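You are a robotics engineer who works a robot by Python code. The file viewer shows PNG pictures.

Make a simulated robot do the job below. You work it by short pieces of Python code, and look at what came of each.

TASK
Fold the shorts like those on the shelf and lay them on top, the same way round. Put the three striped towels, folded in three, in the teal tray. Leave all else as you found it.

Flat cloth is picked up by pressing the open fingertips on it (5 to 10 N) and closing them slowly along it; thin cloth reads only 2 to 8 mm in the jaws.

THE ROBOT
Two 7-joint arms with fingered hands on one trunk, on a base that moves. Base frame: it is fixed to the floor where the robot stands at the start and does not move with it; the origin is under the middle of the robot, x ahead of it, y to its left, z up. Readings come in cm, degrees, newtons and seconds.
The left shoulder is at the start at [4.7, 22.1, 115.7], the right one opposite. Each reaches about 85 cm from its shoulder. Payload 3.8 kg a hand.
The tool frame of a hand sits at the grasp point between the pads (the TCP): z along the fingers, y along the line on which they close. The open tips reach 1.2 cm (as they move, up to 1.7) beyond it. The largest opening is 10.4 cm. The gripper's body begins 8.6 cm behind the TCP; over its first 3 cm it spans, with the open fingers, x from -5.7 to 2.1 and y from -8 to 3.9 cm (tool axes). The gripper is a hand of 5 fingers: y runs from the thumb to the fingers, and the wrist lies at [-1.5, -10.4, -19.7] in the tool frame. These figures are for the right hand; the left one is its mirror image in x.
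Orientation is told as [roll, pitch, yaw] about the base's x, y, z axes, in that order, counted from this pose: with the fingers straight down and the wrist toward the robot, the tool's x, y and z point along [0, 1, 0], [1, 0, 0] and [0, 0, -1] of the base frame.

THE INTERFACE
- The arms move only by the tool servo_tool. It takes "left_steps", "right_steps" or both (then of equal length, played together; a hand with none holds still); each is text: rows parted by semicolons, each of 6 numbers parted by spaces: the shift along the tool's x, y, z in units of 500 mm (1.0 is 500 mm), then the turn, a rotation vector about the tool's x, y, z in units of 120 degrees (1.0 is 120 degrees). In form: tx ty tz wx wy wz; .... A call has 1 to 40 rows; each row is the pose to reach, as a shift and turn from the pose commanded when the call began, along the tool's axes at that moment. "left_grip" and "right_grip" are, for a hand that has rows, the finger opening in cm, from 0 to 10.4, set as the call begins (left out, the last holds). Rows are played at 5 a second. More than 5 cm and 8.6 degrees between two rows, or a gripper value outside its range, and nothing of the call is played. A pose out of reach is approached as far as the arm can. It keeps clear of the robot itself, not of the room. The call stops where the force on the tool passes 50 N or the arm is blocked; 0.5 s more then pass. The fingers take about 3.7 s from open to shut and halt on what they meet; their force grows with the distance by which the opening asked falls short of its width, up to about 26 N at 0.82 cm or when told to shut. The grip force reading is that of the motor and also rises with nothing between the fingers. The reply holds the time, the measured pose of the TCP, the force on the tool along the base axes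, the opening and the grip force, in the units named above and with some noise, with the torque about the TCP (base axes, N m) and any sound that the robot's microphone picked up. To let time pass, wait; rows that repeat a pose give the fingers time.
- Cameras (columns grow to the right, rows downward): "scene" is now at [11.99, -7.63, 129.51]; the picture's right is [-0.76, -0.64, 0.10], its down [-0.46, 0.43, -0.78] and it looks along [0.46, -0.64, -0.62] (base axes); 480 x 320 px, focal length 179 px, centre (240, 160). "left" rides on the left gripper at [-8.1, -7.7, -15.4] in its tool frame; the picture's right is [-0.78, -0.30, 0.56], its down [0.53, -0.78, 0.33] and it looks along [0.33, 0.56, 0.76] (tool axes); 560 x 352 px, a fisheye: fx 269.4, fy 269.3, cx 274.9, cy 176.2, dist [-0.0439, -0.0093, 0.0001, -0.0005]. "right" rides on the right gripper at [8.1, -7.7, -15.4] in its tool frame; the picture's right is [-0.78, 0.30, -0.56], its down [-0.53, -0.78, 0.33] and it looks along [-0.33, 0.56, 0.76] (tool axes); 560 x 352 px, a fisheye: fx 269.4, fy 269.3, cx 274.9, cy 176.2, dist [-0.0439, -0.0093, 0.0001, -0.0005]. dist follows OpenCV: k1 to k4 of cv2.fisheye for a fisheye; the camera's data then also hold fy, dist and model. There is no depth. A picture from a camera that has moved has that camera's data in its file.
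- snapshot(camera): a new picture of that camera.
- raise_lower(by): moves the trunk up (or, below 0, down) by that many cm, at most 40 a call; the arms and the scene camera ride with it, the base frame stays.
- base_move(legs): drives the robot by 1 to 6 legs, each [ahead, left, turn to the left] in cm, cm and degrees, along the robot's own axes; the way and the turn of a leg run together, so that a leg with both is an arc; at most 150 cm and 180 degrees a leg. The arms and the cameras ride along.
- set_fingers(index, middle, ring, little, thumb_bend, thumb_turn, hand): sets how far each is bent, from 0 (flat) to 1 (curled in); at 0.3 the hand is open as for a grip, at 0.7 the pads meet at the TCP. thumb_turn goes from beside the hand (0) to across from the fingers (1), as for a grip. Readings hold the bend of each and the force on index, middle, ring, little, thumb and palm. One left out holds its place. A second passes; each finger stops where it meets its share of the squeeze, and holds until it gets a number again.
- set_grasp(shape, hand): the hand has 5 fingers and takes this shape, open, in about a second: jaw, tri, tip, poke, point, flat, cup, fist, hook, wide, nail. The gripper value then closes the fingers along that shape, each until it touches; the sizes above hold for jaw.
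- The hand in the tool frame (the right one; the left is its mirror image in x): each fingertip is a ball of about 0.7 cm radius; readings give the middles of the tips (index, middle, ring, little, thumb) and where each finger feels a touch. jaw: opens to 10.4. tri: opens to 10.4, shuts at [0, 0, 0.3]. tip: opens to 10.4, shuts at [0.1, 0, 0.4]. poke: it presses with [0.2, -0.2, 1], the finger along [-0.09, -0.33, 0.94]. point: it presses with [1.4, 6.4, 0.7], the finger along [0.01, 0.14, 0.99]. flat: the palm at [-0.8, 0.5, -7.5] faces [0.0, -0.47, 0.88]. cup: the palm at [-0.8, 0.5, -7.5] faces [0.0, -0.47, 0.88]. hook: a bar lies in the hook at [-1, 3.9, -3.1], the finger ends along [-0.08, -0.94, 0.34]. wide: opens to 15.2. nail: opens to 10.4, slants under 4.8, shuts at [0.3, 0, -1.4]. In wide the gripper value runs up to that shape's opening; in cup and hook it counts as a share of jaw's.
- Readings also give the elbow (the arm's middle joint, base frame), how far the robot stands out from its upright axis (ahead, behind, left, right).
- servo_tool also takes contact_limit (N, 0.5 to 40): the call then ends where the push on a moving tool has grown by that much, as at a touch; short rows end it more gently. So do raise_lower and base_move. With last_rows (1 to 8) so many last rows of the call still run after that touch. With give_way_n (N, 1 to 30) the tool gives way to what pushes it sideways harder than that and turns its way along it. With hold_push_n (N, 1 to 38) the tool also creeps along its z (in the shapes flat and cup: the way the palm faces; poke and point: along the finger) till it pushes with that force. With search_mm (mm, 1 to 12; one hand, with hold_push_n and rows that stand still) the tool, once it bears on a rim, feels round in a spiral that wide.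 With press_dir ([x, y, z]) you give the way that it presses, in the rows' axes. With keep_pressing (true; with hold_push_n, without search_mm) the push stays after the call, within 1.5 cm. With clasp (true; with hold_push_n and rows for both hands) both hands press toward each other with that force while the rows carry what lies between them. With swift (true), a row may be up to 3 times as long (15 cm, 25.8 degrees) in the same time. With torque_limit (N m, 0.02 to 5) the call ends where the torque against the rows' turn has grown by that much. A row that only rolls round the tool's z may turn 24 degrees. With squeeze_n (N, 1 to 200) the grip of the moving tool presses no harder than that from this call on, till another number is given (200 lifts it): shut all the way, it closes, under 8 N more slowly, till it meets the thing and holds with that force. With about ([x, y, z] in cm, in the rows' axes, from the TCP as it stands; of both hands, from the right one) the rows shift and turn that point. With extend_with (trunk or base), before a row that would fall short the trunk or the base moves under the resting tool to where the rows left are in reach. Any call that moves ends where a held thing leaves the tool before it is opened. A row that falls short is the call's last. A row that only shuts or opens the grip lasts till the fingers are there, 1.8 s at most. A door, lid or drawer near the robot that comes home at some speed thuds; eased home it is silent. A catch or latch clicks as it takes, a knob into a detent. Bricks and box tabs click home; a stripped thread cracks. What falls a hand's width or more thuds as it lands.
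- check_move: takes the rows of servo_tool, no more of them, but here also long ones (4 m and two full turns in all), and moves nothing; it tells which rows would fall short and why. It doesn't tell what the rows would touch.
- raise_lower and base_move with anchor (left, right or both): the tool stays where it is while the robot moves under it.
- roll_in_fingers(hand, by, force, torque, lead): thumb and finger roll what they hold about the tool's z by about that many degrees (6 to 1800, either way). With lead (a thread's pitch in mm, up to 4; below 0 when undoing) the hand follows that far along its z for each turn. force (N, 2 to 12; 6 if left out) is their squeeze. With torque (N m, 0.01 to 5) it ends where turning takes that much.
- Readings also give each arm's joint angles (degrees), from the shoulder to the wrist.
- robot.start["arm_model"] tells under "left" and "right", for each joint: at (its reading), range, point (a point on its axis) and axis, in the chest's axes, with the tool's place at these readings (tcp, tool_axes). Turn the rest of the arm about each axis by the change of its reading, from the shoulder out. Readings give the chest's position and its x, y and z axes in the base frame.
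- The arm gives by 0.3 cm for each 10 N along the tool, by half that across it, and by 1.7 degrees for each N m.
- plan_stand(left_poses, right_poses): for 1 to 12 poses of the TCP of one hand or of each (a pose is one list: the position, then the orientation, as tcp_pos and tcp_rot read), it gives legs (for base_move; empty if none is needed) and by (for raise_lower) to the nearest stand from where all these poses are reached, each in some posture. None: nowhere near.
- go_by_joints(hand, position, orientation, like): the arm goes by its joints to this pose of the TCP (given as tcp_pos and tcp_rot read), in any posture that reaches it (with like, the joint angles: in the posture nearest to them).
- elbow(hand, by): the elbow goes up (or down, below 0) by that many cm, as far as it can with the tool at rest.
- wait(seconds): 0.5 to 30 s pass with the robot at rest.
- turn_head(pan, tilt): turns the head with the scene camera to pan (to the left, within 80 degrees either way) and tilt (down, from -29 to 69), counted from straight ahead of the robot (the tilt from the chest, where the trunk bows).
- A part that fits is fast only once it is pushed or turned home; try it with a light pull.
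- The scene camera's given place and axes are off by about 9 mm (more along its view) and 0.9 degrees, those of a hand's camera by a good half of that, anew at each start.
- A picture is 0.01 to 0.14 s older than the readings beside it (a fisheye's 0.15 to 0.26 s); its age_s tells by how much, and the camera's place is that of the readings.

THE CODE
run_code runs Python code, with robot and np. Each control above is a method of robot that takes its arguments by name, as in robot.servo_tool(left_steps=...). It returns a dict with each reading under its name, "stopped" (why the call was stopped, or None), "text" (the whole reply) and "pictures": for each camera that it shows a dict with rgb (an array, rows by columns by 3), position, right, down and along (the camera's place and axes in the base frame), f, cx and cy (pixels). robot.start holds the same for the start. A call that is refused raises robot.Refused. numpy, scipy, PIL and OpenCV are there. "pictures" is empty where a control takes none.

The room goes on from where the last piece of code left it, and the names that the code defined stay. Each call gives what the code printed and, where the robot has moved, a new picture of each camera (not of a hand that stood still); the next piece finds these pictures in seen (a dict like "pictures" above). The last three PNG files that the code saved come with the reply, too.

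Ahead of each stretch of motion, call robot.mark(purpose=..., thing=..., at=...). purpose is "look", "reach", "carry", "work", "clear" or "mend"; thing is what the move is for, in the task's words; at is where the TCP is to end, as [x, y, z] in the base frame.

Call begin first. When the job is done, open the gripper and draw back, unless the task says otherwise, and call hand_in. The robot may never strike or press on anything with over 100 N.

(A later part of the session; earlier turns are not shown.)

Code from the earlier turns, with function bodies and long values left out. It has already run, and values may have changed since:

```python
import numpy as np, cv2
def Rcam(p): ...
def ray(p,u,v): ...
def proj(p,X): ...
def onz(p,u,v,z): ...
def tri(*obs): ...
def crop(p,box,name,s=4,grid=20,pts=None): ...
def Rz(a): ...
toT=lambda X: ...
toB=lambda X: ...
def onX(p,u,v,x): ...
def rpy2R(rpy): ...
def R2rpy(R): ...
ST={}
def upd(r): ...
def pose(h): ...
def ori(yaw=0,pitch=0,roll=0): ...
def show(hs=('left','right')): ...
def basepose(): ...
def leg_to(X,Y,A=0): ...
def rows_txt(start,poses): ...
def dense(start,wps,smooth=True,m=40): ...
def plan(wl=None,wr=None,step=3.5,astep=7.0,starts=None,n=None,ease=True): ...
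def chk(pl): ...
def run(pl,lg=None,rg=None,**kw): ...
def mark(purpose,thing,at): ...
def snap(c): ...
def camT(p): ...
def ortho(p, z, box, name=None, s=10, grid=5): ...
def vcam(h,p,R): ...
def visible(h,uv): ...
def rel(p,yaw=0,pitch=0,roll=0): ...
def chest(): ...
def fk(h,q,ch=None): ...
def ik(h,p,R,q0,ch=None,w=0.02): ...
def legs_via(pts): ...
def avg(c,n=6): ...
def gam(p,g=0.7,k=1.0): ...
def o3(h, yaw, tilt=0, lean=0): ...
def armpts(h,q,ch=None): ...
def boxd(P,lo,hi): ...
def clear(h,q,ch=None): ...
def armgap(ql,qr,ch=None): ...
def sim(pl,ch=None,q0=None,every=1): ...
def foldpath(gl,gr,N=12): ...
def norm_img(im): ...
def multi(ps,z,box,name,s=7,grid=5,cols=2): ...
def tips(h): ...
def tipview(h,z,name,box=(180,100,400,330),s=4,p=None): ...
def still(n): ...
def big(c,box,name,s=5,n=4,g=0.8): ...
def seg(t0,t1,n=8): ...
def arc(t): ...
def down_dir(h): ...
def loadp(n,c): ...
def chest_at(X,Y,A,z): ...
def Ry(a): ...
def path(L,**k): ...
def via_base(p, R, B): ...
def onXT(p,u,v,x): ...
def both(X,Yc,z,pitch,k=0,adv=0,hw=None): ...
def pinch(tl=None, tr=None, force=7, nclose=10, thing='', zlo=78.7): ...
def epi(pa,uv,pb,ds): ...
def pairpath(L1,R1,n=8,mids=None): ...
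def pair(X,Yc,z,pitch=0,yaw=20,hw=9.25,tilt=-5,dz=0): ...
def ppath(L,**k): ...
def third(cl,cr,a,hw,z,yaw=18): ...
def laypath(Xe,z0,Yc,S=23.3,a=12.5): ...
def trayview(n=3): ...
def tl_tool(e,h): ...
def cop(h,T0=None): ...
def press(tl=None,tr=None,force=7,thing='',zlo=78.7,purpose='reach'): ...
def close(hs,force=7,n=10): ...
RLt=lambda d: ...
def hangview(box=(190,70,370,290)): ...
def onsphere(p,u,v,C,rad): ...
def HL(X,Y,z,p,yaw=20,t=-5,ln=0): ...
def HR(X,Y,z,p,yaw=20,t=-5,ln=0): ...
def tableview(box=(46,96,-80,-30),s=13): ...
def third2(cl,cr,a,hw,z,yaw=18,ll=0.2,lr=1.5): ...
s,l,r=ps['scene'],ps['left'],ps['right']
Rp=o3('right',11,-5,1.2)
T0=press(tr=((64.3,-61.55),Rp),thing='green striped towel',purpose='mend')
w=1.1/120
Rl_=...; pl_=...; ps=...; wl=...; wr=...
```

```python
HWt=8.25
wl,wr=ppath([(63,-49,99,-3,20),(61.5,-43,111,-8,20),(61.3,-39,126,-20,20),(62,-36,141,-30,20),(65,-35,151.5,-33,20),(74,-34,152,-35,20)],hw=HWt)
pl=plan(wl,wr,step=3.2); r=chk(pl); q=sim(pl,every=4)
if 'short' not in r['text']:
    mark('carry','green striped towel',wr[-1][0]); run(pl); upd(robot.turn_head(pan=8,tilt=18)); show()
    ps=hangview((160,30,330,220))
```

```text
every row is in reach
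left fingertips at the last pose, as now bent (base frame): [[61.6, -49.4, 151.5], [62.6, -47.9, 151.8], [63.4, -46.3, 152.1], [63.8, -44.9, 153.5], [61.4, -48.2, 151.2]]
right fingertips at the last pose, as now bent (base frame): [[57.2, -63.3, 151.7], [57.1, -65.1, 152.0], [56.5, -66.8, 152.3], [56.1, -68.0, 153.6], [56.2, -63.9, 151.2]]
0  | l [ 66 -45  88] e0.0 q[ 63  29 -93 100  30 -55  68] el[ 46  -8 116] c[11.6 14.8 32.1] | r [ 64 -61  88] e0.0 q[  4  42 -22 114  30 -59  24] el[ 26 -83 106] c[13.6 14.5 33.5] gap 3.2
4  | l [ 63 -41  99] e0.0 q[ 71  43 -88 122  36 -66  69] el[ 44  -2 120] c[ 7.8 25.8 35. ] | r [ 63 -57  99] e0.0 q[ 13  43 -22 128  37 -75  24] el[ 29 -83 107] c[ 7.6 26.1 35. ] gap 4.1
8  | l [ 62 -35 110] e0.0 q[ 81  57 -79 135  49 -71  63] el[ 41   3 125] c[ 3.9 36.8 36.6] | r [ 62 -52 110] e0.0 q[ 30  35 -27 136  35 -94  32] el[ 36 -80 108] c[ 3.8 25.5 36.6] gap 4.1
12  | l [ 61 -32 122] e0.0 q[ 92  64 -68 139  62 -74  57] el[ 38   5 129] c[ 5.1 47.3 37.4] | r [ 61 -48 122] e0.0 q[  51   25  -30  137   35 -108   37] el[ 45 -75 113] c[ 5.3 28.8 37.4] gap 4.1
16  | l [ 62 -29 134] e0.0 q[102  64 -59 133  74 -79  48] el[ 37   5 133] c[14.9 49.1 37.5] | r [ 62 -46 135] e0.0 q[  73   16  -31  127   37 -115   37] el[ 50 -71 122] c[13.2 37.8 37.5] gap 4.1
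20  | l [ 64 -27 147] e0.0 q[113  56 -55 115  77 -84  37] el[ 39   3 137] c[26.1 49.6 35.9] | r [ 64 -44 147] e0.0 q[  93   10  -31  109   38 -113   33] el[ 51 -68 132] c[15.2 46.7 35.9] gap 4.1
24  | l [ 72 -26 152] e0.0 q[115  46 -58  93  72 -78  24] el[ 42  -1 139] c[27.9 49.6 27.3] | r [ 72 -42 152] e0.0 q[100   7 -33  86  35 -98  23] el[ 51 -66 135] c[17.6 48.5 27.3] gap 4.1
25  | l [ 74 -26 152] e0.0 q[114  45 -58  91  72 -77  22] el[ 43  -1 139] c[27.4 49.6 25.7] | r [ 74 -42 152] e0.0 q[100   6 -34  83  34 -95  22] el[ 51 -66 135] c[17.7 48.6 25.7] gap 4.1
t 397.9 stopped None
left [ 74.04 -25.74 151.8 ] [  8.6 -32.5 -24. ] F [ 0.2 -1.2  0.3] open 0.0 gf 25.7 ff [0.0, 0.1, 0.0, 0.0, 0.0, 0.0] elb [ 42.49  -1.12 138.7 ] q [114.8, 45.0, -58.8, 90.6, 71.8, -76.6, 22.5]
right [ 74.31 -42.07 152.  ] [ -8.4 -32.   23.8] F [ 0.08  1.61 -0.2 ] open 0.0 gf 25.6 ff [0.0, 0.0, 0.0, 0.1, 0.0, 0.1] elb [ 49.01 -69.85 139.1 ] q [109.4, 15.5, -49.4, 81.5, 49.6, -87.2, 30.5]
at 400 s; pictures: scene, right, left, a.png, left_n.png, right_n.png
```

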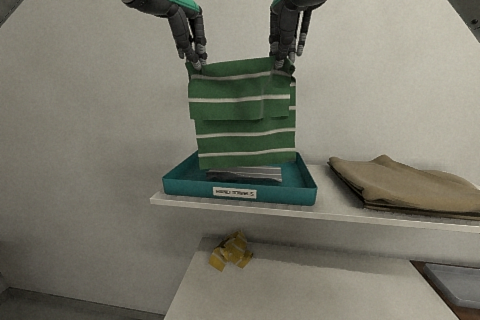

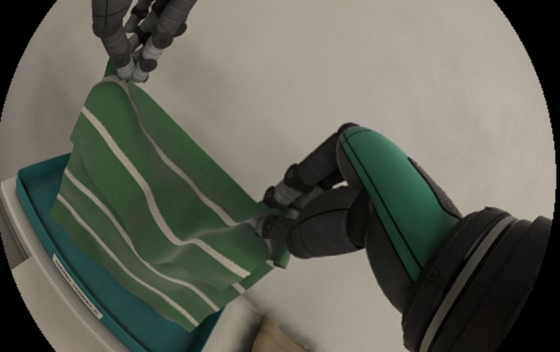

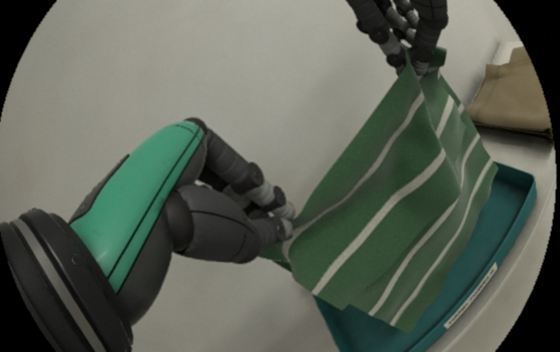

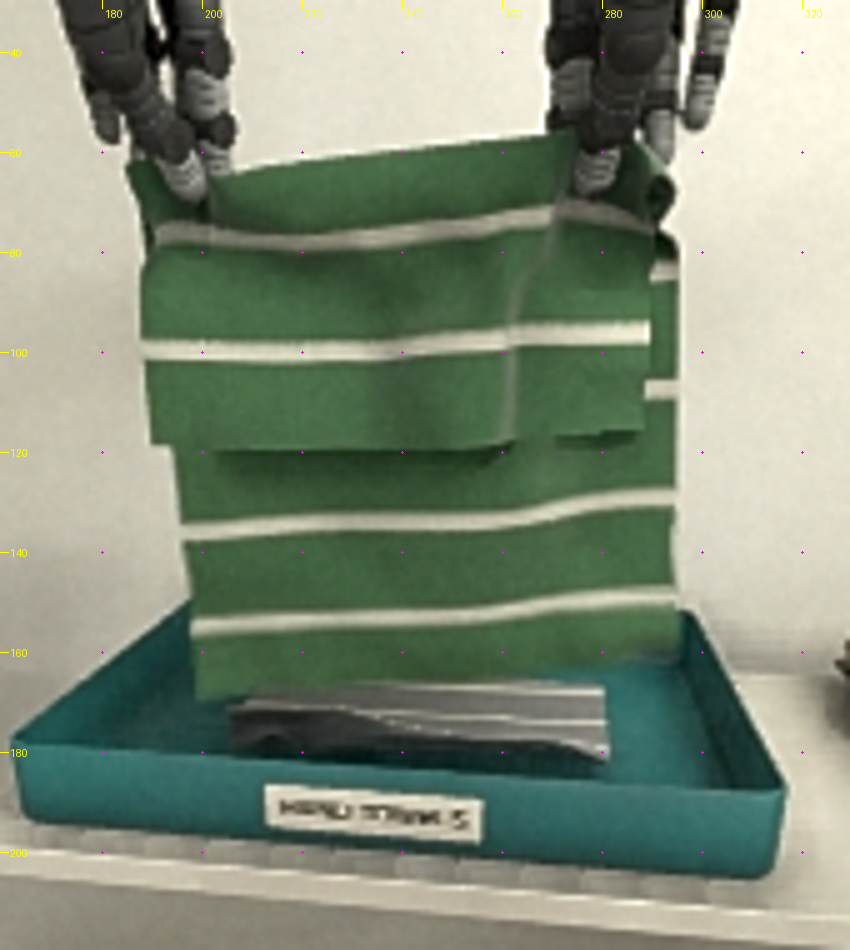

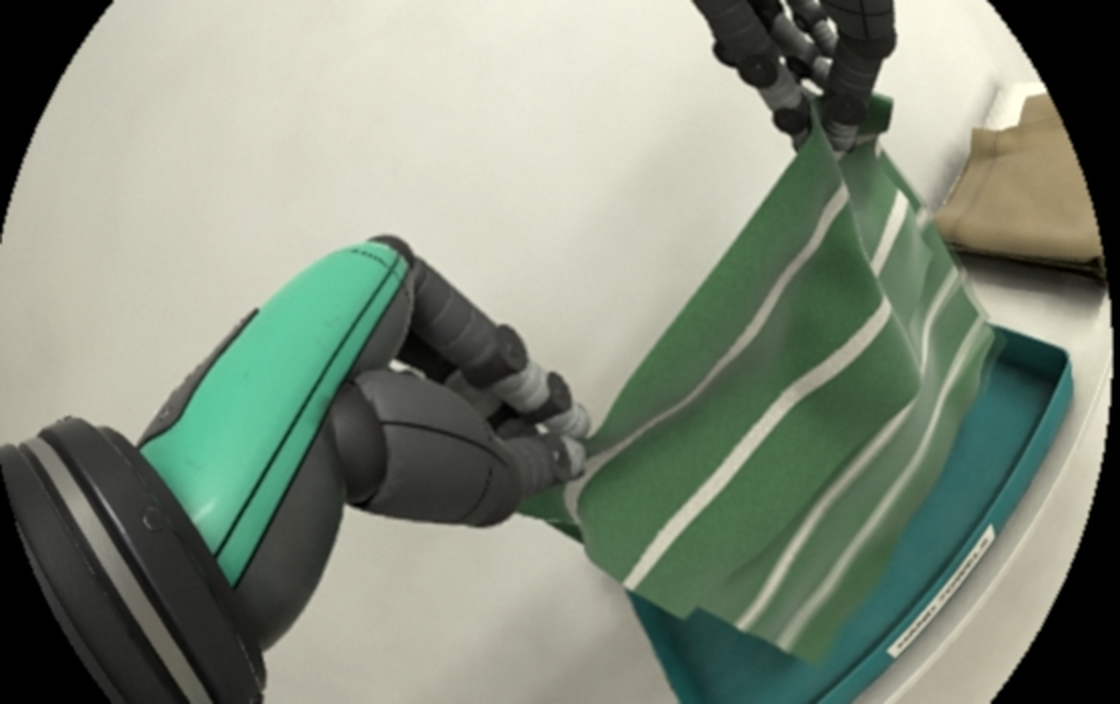

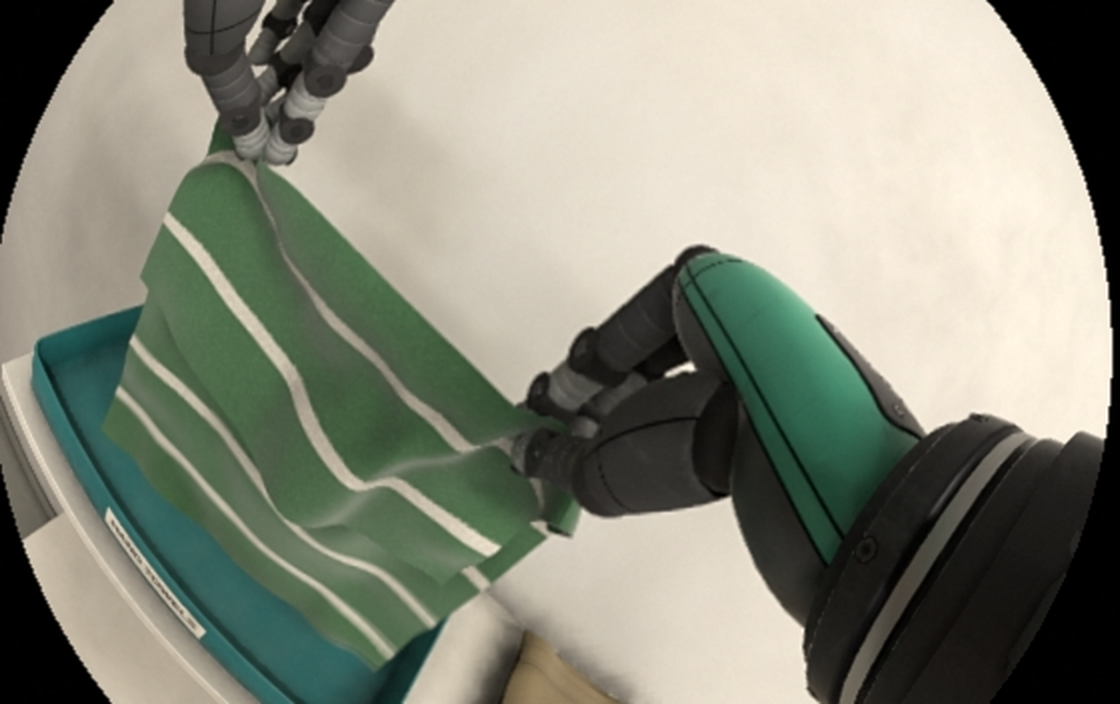

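```python
s,l,r=ps['scene'],ps['left'],ps['right']
print('bot L',tri((s,199,169.5),(l,410,331),(r,52,215)))
print('bot R',tri((s,295,161),(l,501,169),(r,188,336)))
print('flap L',tri((s,190,118),(l,343,309),(r,70,140)))
print('flap R',tri((s,288,115.5),(r,220,292)))
print('flap s1 L',tri((s,188,99.5),(l,315,293),(r,83,109)),'R',tri((s,289.3,96),(l,450,98),(r,248,276)))
print('sheet s1 L',tri((s,198,155),(l,393,324),(r,59,195)),'R',tri((s,295,149),(l,491,159),(r,198,329)))
print('sheet s2 L',tri((s,196,136),(l,370,314),(r,66,170)),'R',tri((s,294.5,129),(l,478,135),(r,217,313)))
print('top mid',tri((s,273,56),(l,408,60)))
```

```text
bot L (array([ 74.01, -24.32, 127.66]), [0.4, 0.69, 0.63])
bot R (array([ 76.55, -48.52, 130.32]), [0.29, 0.75, 0.88])
flap L (array([ 73.92, -23.07, 140.79]), [0.21, 0.32, 0.26])
flap R (array([ 77.12, -45.44, 141.09]), [0.57, 0.57])
flap s1 L (array([ 73.73, -23.1 , 144.98]), [0.21, 0.32, 0.26]) R (array([ 76.09, -45.38, 145.6 ]), [0.41, 0.3, 0.66])
sheet s1 L (array([ 74.67, -23.97, 131.42]), [0.27, 0.61, 0.63]) R (array([ 76.97, -48.1 , 133.11]), [0.28, 0.32, 0.57])
sheet s2 L (array([ 74.6 , -23.8 , 136.37]), [0.15, 0.38, 0.41]) R (array([ 76.89, -47.41, 138.12]), [0.36, 0.32, 0.66])
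top mid (array([ 72.91, -41.57, 152.93]), [0.12, 0.12])
at 400 s; pictures: none, as the robot has not moved
```

```python
def duo(L,Yc,D):
    wl=[];wr=[]
    for (xl,zl,xr,zr,p) in L:
        hw=np.sqrt(D*D-(xl-xr)**2-(zl-zr)**2)/2
        wl.append(HL(xl,Yc+hw,zl-0.15,p)); wr.append(HR(xr,Yc-hw,zr+0.15,p))
    return wl,wr
wl,wr=duo([(80.8,150,79.2,148,-35),(84.0,146,82.2,144,-35),(87.3,143.4,85.6,141.4,-36)],-33.8,16.4)
pl=plan(wl,wr,step=1.1); r=chk(pl)
if 'short' not in r['text']:
    mark('carry','green striped towel',wr[-1][0]); run(pl); show(); ps=trayview()
```

```text
every row is in reach
left fingertips at the last pose, as now bent (base frame): [[74.2, -53.7, 143.0], [75.2, -52.2, 143.3], [75.9, -50.6, 143.6], [76.3, -49.2, 144.9], [73.9, -52.5, 142.7]]
right fingertips at the last pose, as now bent (base frame): [[68.0, -66.9, 141.4], [67.9, -68.6, 141.7], [67.3, -70.3, 141.9], [66.8, -71.6, 143.3], [67.0, -67.4, 140.9]]
t 403.5 stopped None
left [ 87.28 -25.75 143.27] [  8.8 -33.4 -24.1] F [ 0.17 -0.79  0.  ] open 0.0 gf 26.0 ff [0.0, 0.0, 0.0, 0.0, 0.0, 0.1] elb [ 46.31  -4.24 135.09] q [104.4, 37.7, -64.0, 74.6, 65.7, -58.6, 14.4]
right [ 85.66 -41.93 141.63] [ -9.2 -33.9  24.3] F [0.05 1.08 0.4 ] open 0.0 gf 26.5 ff [0.0, 0.0, 0.0, 0.1, 0.0, 0.0] elb [ 50.87 -69.42 132.58] q [96.7, 15.0, -54.0, 74.2, 40.9, -68.5, 27.1]
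at 404 s; pictures: scene, right, left, a.png, left_n.png, right_n.png
```

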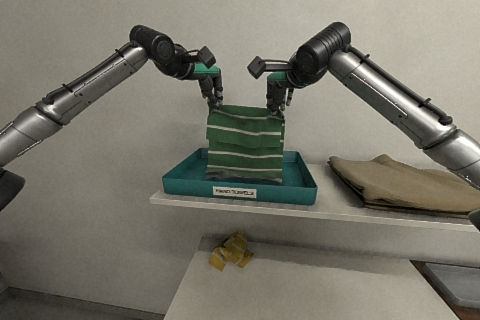

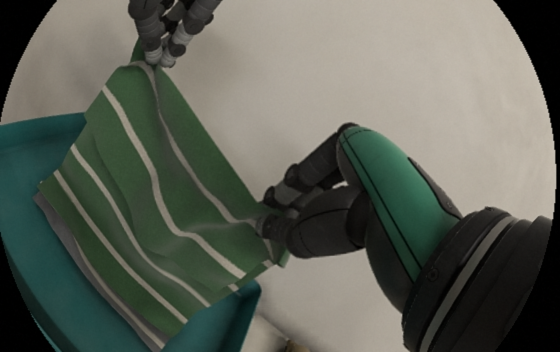

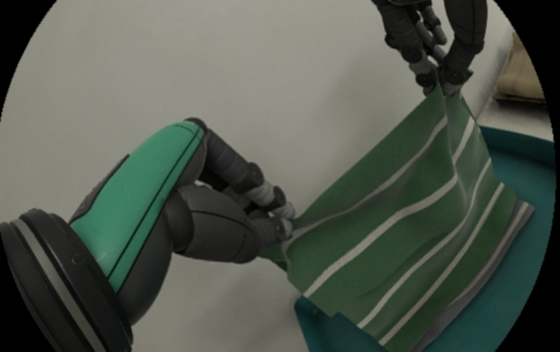

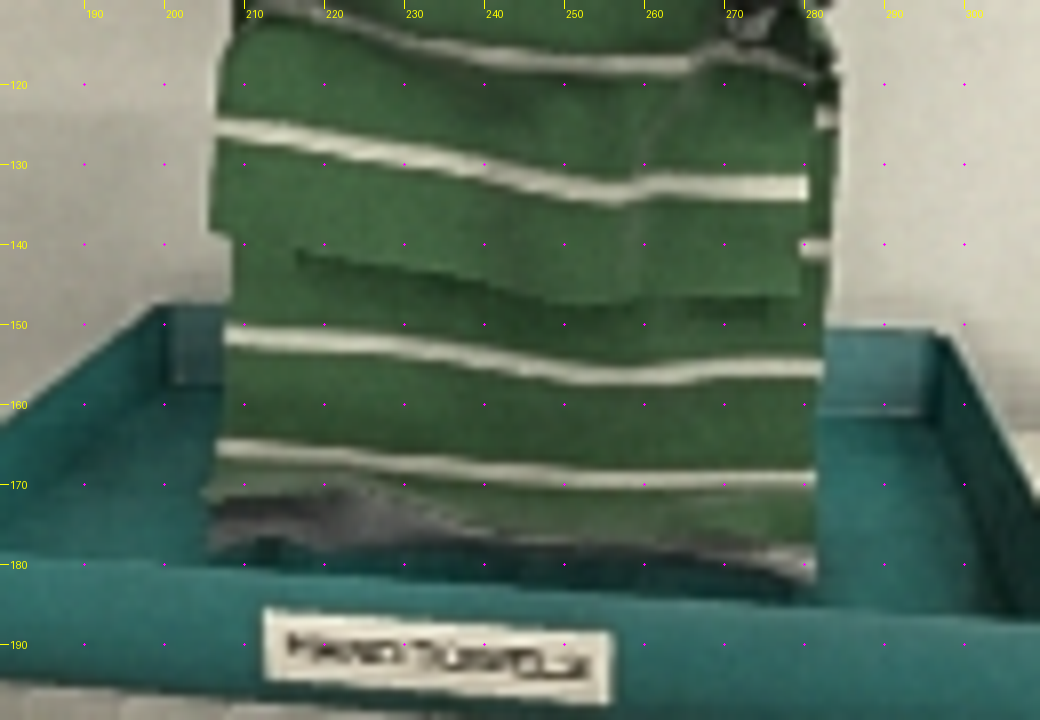

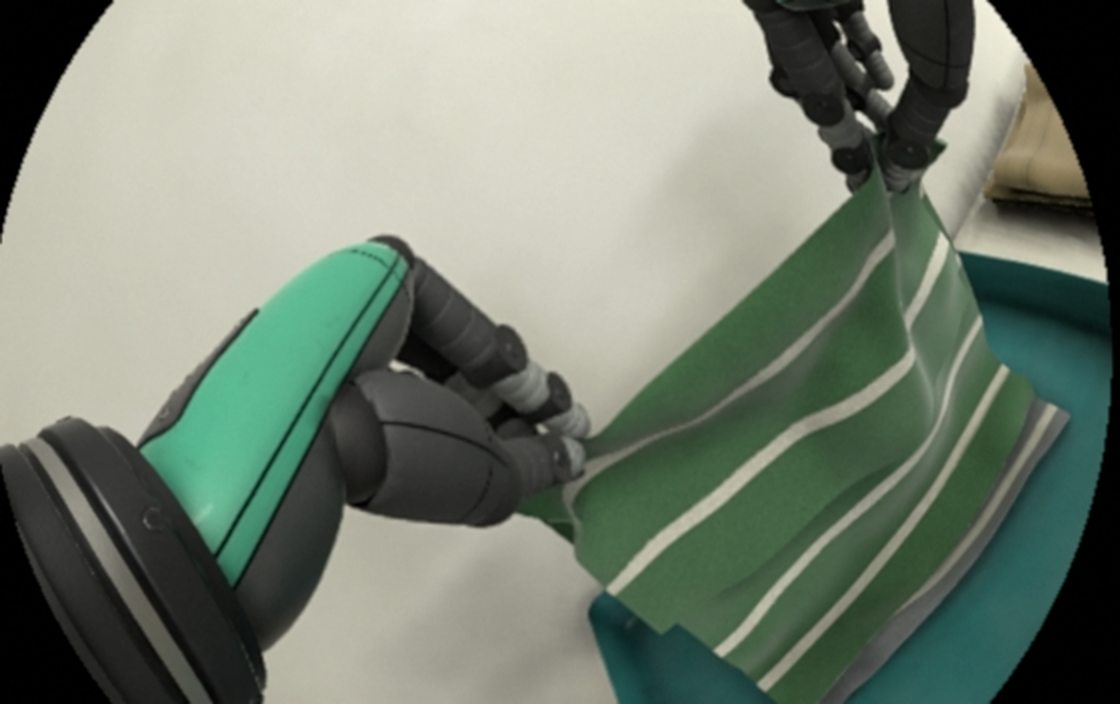

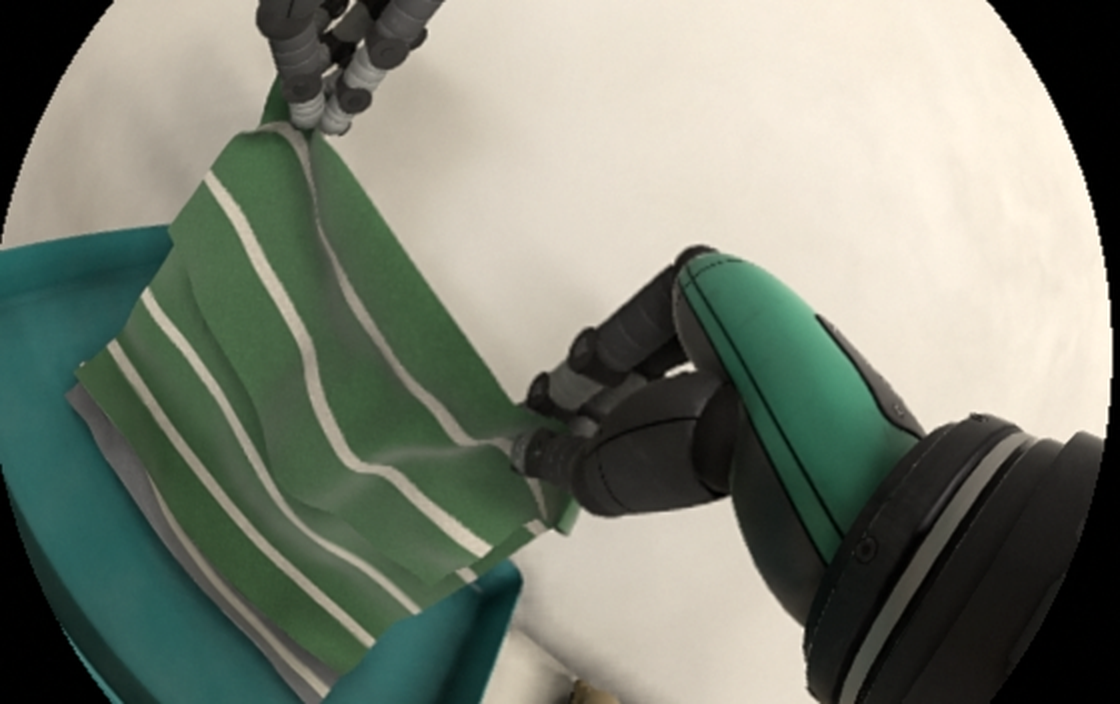

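```python
s,l,r=ps['scene'],ps['left'],ps['right']
print('end L',tri((s,205,171),(r,37.5,186)),'end R',tri((s,281,177),(l,516,191),(r,170,339)))
print('flap L',tri((s,205.5,138.5),(l,330,318),(r,85,121)),'flap R',tri((s,279.3,146.5),(r,213,293)))
wl,wr=duo([(91.5,139.2,89.9,137.2,-38),(94.7,135.7,93.3,133.8,-39)],-33.7,16.4)
pl=plan(wl,wr,step=1.1); r=chk(pl)
if 'short' not in r['text']:
    mark('work','green striped towel',wr[-1][0]); run(pl); show(); ps=trayview()
```

```text
end L (array([ 83.94, -21.87, 122.55]), [0.11, 0.11]) end R (array([ 85.79, -46.32, 121.33]), [0.37, 0.76, 0.86])
flap L (array([ 87.46, -21.88, 132.38]), [0.19, 0.17, 0.23]) flap R (array([ 89.02, -44.95, 129.96]), [0.6, 0.6])
every row is in reach
left fingertips at the last pose, as now bent (base frame): [[81.3, -56.0, 135.3], [82.3, -54.5, 135.6], [83.0, -52.9, 135.9], [83.3, -51.5, 137.3], [81.0, -54.8, 135.0]]
right fingertips at the last pose, as now bent (base frame): [[75.3, -69.2, 133.7], [75.2, -71.0, 134.0], [74.5, -72.7, 134.3], [74.0, -73.9, 135.6], [74.3, -69.8, 133.2]]
t 406.7 stopped None
left [ 94.66 -25.65 135.58] [ 10.6 -36.4 -25.3] F [ 0.02 -1.58  0.4 ] open 0.0 gf 25.9 ff [0.0, 0.0, 0.1, 0.0, 0.0, 0.0] elb [ 48.39  -6.62 131.52] q [95.8, 32.5, -65.2, 63.9, 61.5, -43.7, 9.2]
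right [ 93.33 -41.86 133.93] [-10.1 -36.2  24.8] F [0.58 1.68 0.2 ] open 0.0 gf 26.1 ff [0.0, 0.0, 0.1, 0.0, 0.1, 0.0] elb [ 51.51 -67.3  129.2 ] q [90.2, 10.8, -56.5, 61.0, 35.5, -52.0, 23.9]
at 407 s; pictures: scene, right, left, a.png, left_n.png, right_n.png
```

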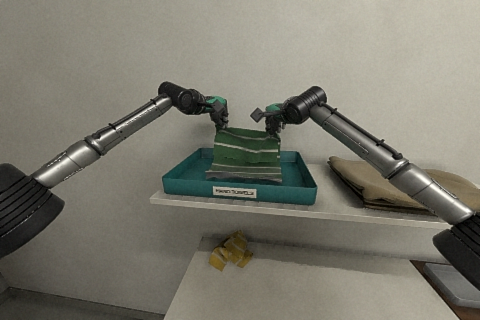

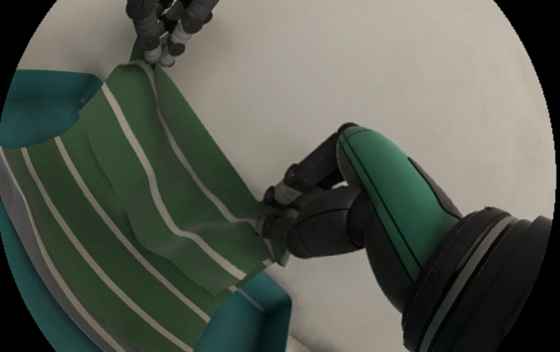

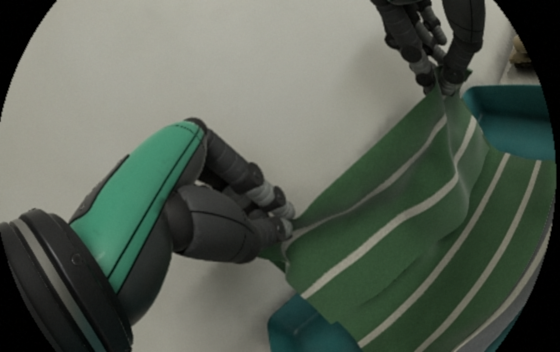

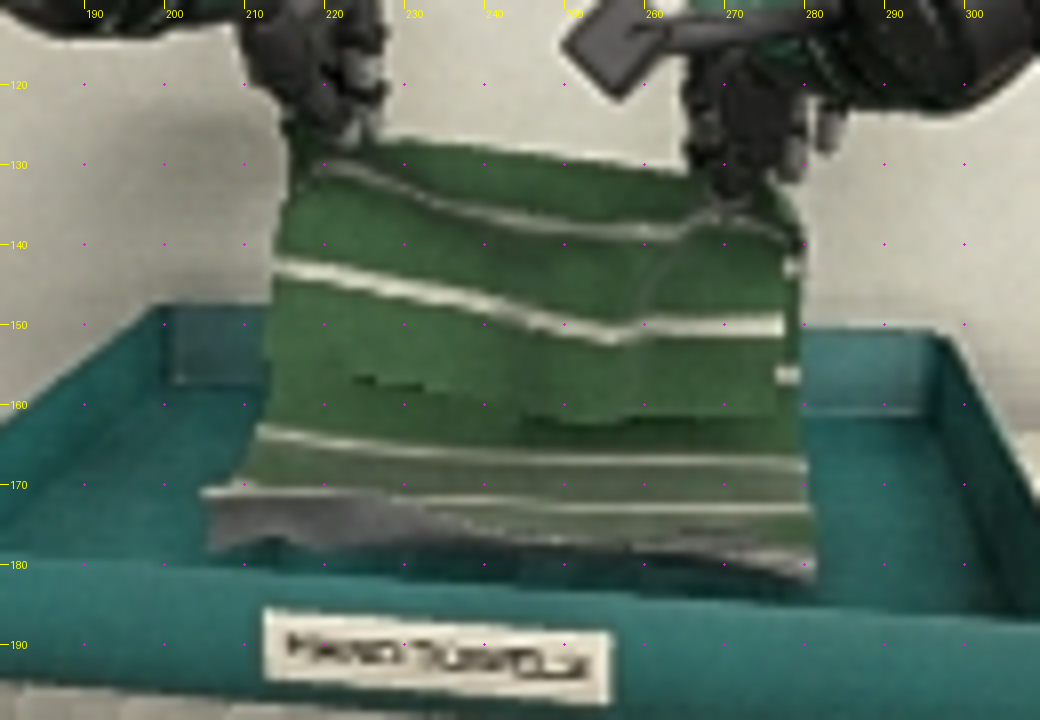

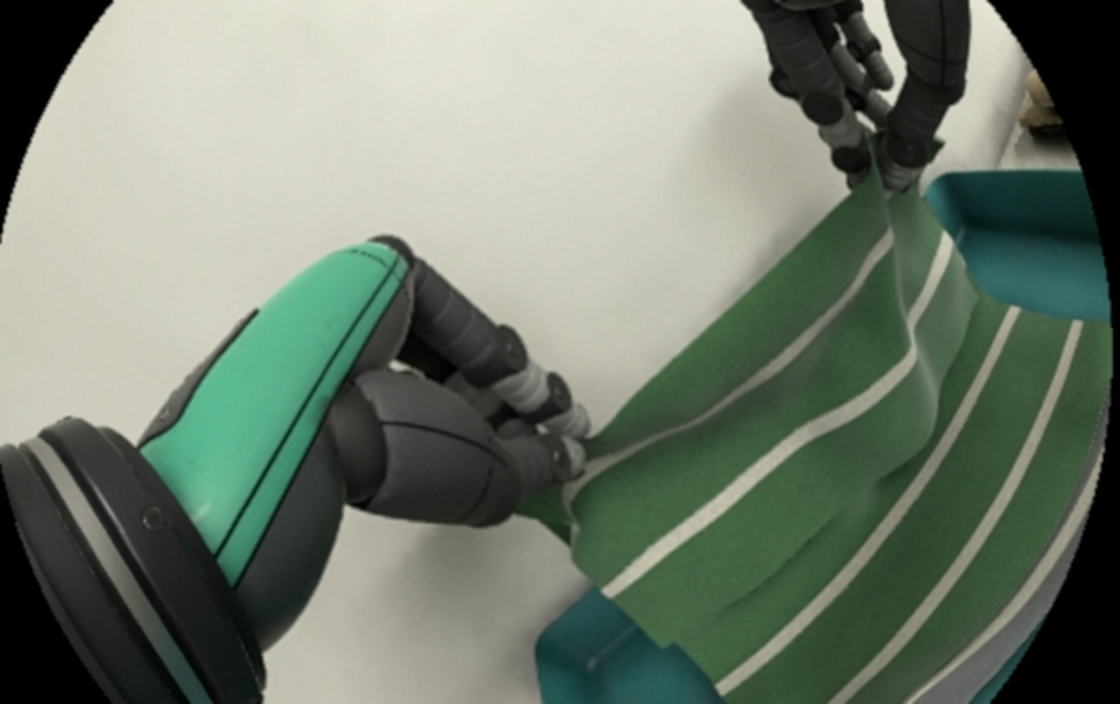

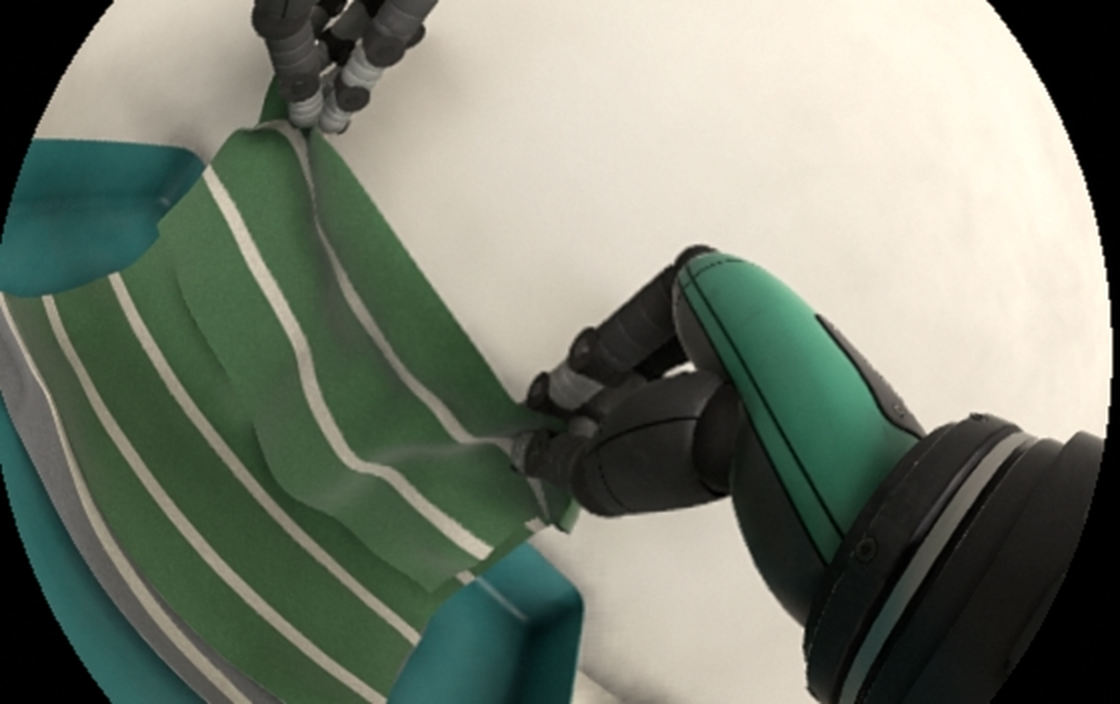

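```python
wl,wr=duo([(92.9,133.6,91.6,133.2,-37),(90.7,131.7,89.9,131.7,-34),(88.4,129.3,88.3,129.4,-31)],-33.7,16.4)
pl=plan(wl,wr,step=0.9); r=chk(pl)
if 'short' not in r['text']:
    mark('work','green striped towel',wr[-1][0]); run(pl); show(); ps=trayview()
```

```text
every row is in reach
left fingertips at the last pose, as now bent (base frame): [[75.4, -53.8, 128.8], [76.4, -52.3, 129.1], [77.1, -50.7, 129.3], [77.6, -49.4, 130.7], [75.1, -52.6, 128.6]]
right fingertips at the last pose, as now bent (base frame): [[70.5, -67.7, 129.3], [70.4, -69.4, 129.6], [69.8, -71.1, 129.8], [69.5, -72.4, 131.1], [69.5, -68.2, 128.9]]
t 409.4 stopped None
left [ 88.45 -25.47 129.19] [  6.6 -29.3 -22.8] F [ 0.52 -1.83 -0.2 ] open 0.0 gf 25.9 ff [0.0, 0.0, 0.1, 0.0, 0.1, 0.0] elb [ 45.45  -1.79 129.21] q [90.7, 43.7, -67.1, 83.9, 59.7, -50.4, 21.1]
right [ 88.32 -41.85 129.56] [ -7. -29.  23.] F [0.2 2.5 0.1] open 0.0 gf 26.4 ff [0.1, 0.0, 0.0, 0.1, 0.1, 0.0] elb [ 50.94 -70.22 127.1 ] q [85.9, 16.7, -57.7, 75.6, 37.6, -62.5, 29.8]
at 409 s; pictures: scene, right, left, a.png, left_n.png, right_n.png
```

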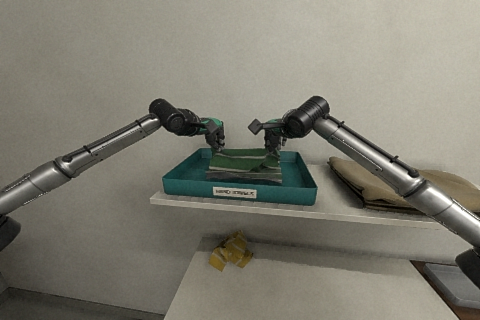

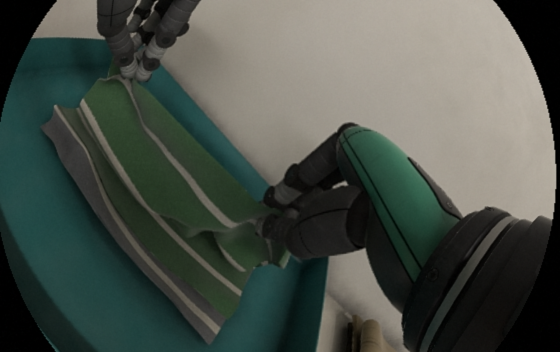

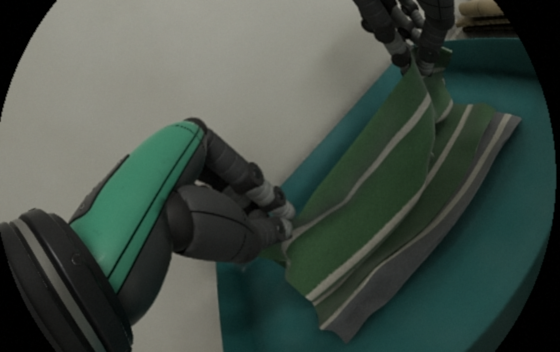

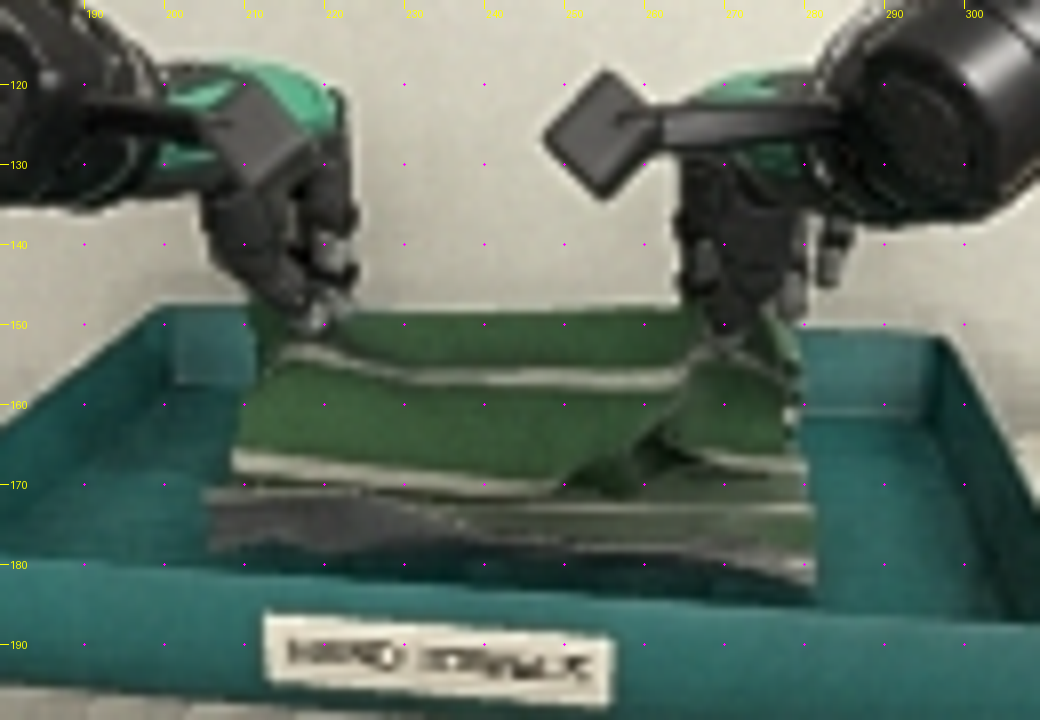

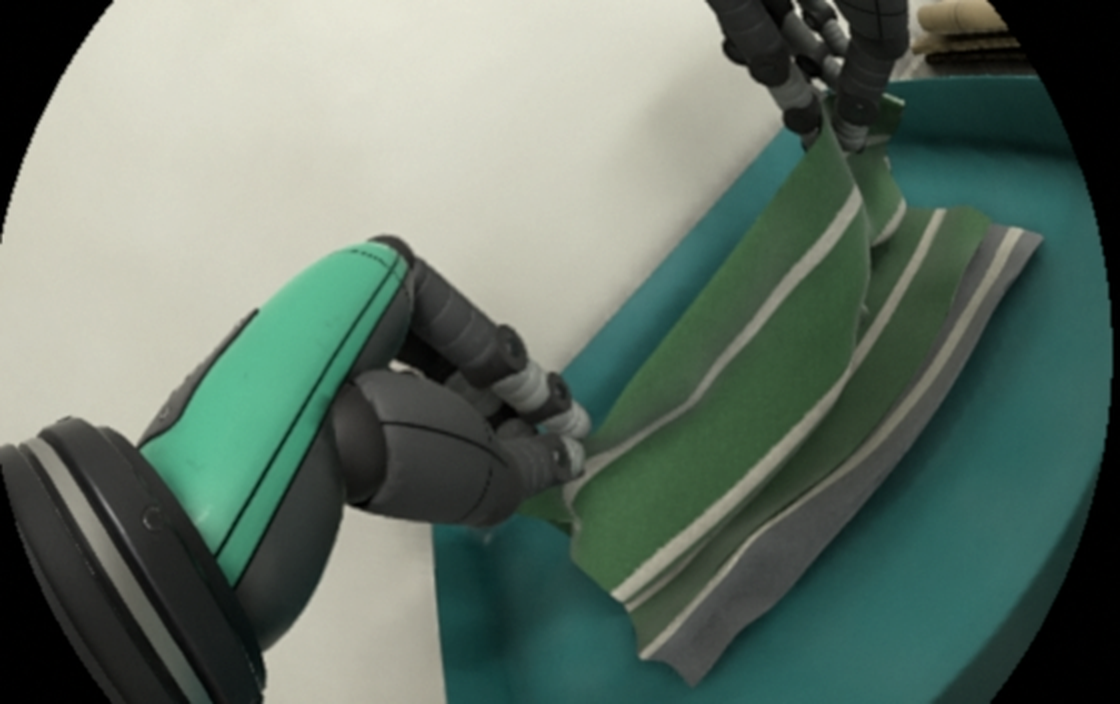

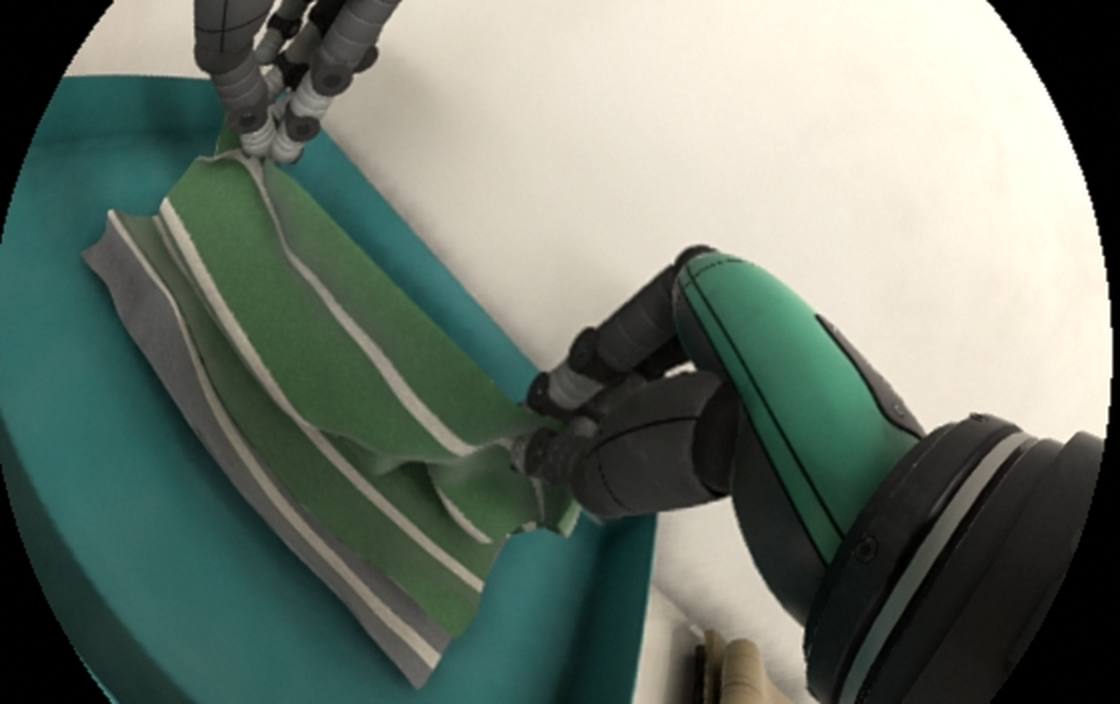

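```python
wl,wr=duo([(86,127,86.6,127,-29),(83.6,125.0,84.8,124.9,-28)],-33.7,16.35)
pl=plan(wl,wr,step=0.9); r=chk(pl)
if 'short' not in r['text']:
    mark('work','green striped towel',wr[-1][0]); run(pl); show(); ps=trayview()
```

```text
every row is in reach
left fingertips at the last pose, as now bent (base frame): [[70.8, -52.2, 124.5], [71.8, -50.8, 124.7], [72.5, -49.2, 125.0], [73.1, -47.9, 126.4], [70.4, -51.1, 124.3]]
right fingertips at the last pose, as now bent (base frame): [[67.2, -66.5, 124.7], [67.0, -68.3, 125.0], [66.5, -70.0, 125.2], [66.3, -71.3, 126.5], [66.1, -67.1, 124.4]]
t 411.5 stopped None
left [ 83.58 -25.54 124.79] [  5.2 -26.3 -22.5] F [ 0.78 -1.95  0.  ] open 0.0 gf 25.7 ff [0.0, 0.0, 0.0, 0.0, 0.0, 0.0] elb [ 42.73   1.19 127.5 ] q [85.7, 51.5, -67.0, 97.7, 57.3, -52.5, 28.3]
right [ 84.73 -41.92 125.02] [ -5.5 -26.3  22.7] F [-0.05  2.31  0.2 ] open 0.0 gf 26.1 ff [0.0, 0.1, 0.0, 0.0, 0.0, 0.0] elb [ 50.15 -72.51 124.29] q [79.9, 21.3, -58.1, 86.9, 36.0, -66.1, 34.7]
at 412 s; pictures: scene, right, left, a.png, left_n.png, right_n.png
```

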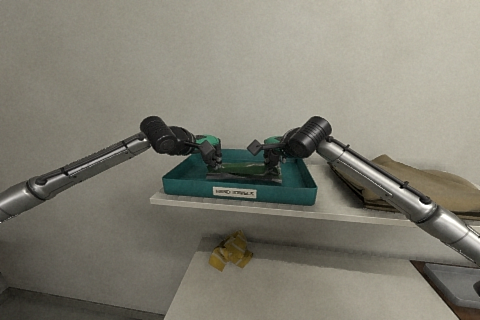

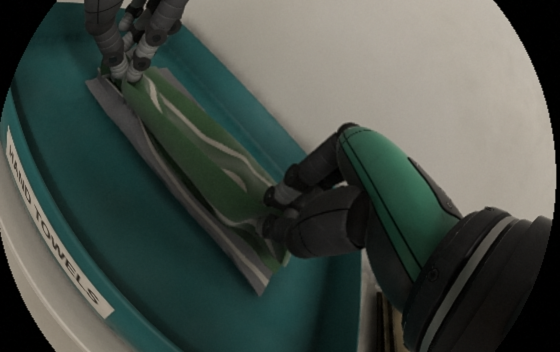

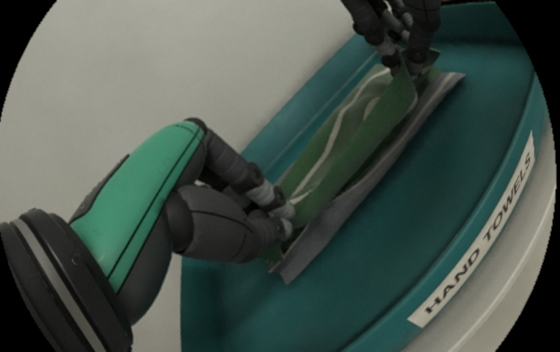

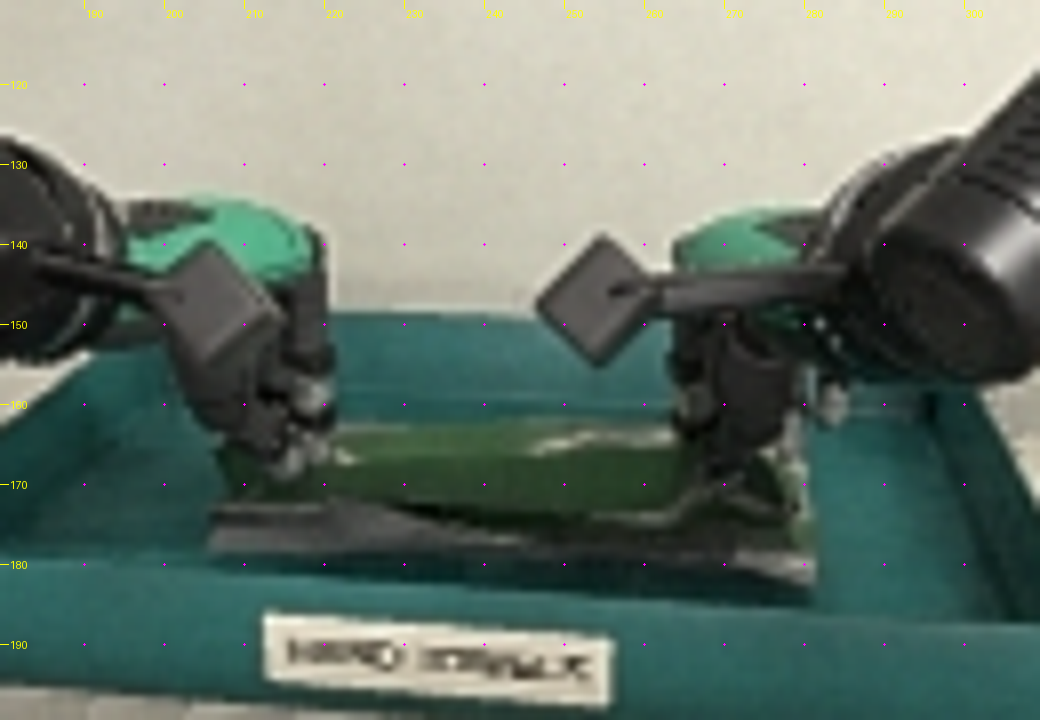

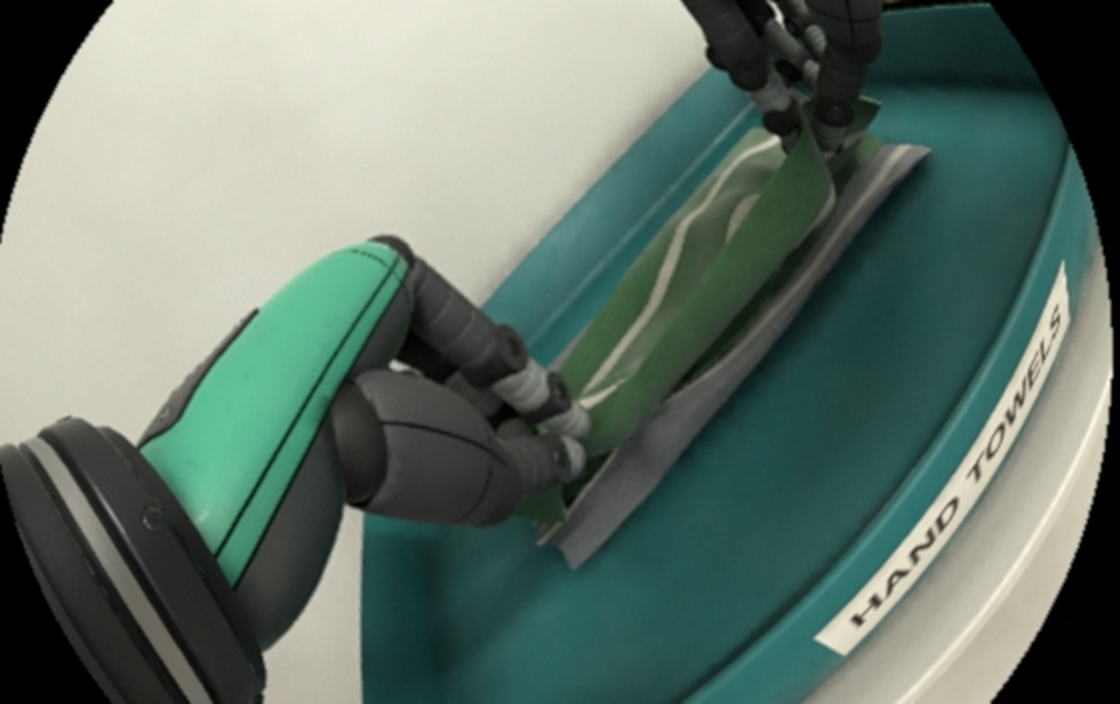

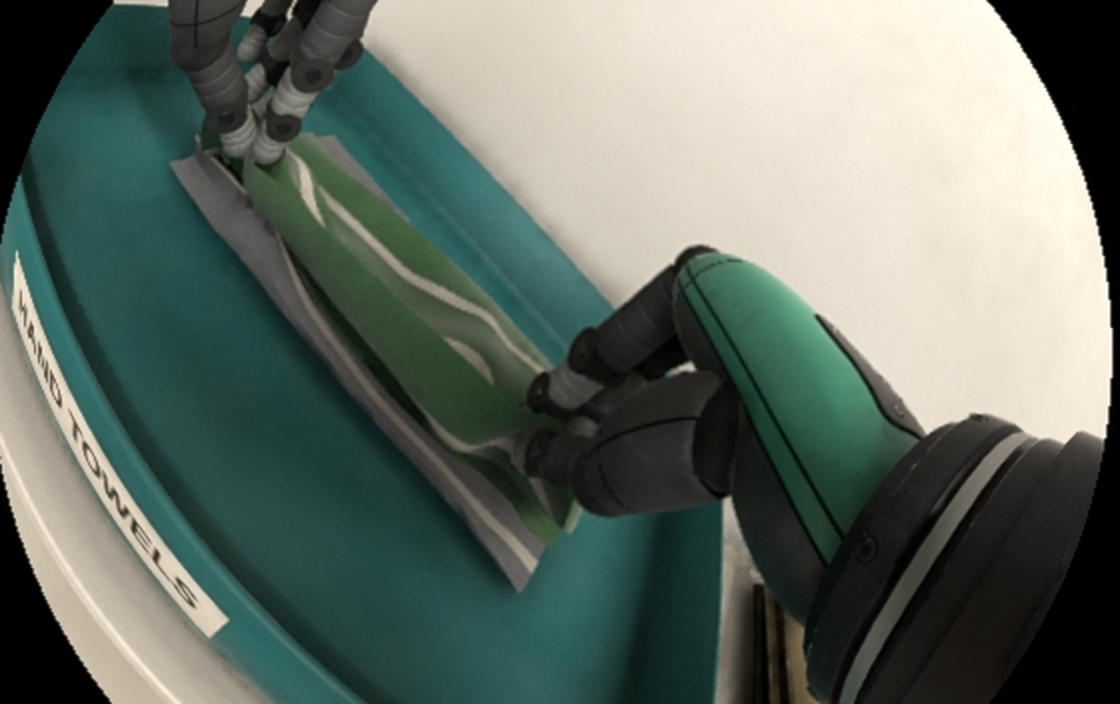

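```python
s,l,r=ps['scene'],ps['left'],ps['right']
q=[dict(p,rgb=np.clip(p['rgb']*1.8,0,255).astype(np.uint8)) for p in (l,r)]
multi(q,122.7,(78,100,-50,-18),'m.png',21,2)
big('left',(260,40,480,290),'bl.png',4,n=5,g=0.7); big('right',(80,50,300,300),'br.png',4,n=5,g=0.7)
```

```text
at 412 s; pictures: m.png, bl.png, br.png
```

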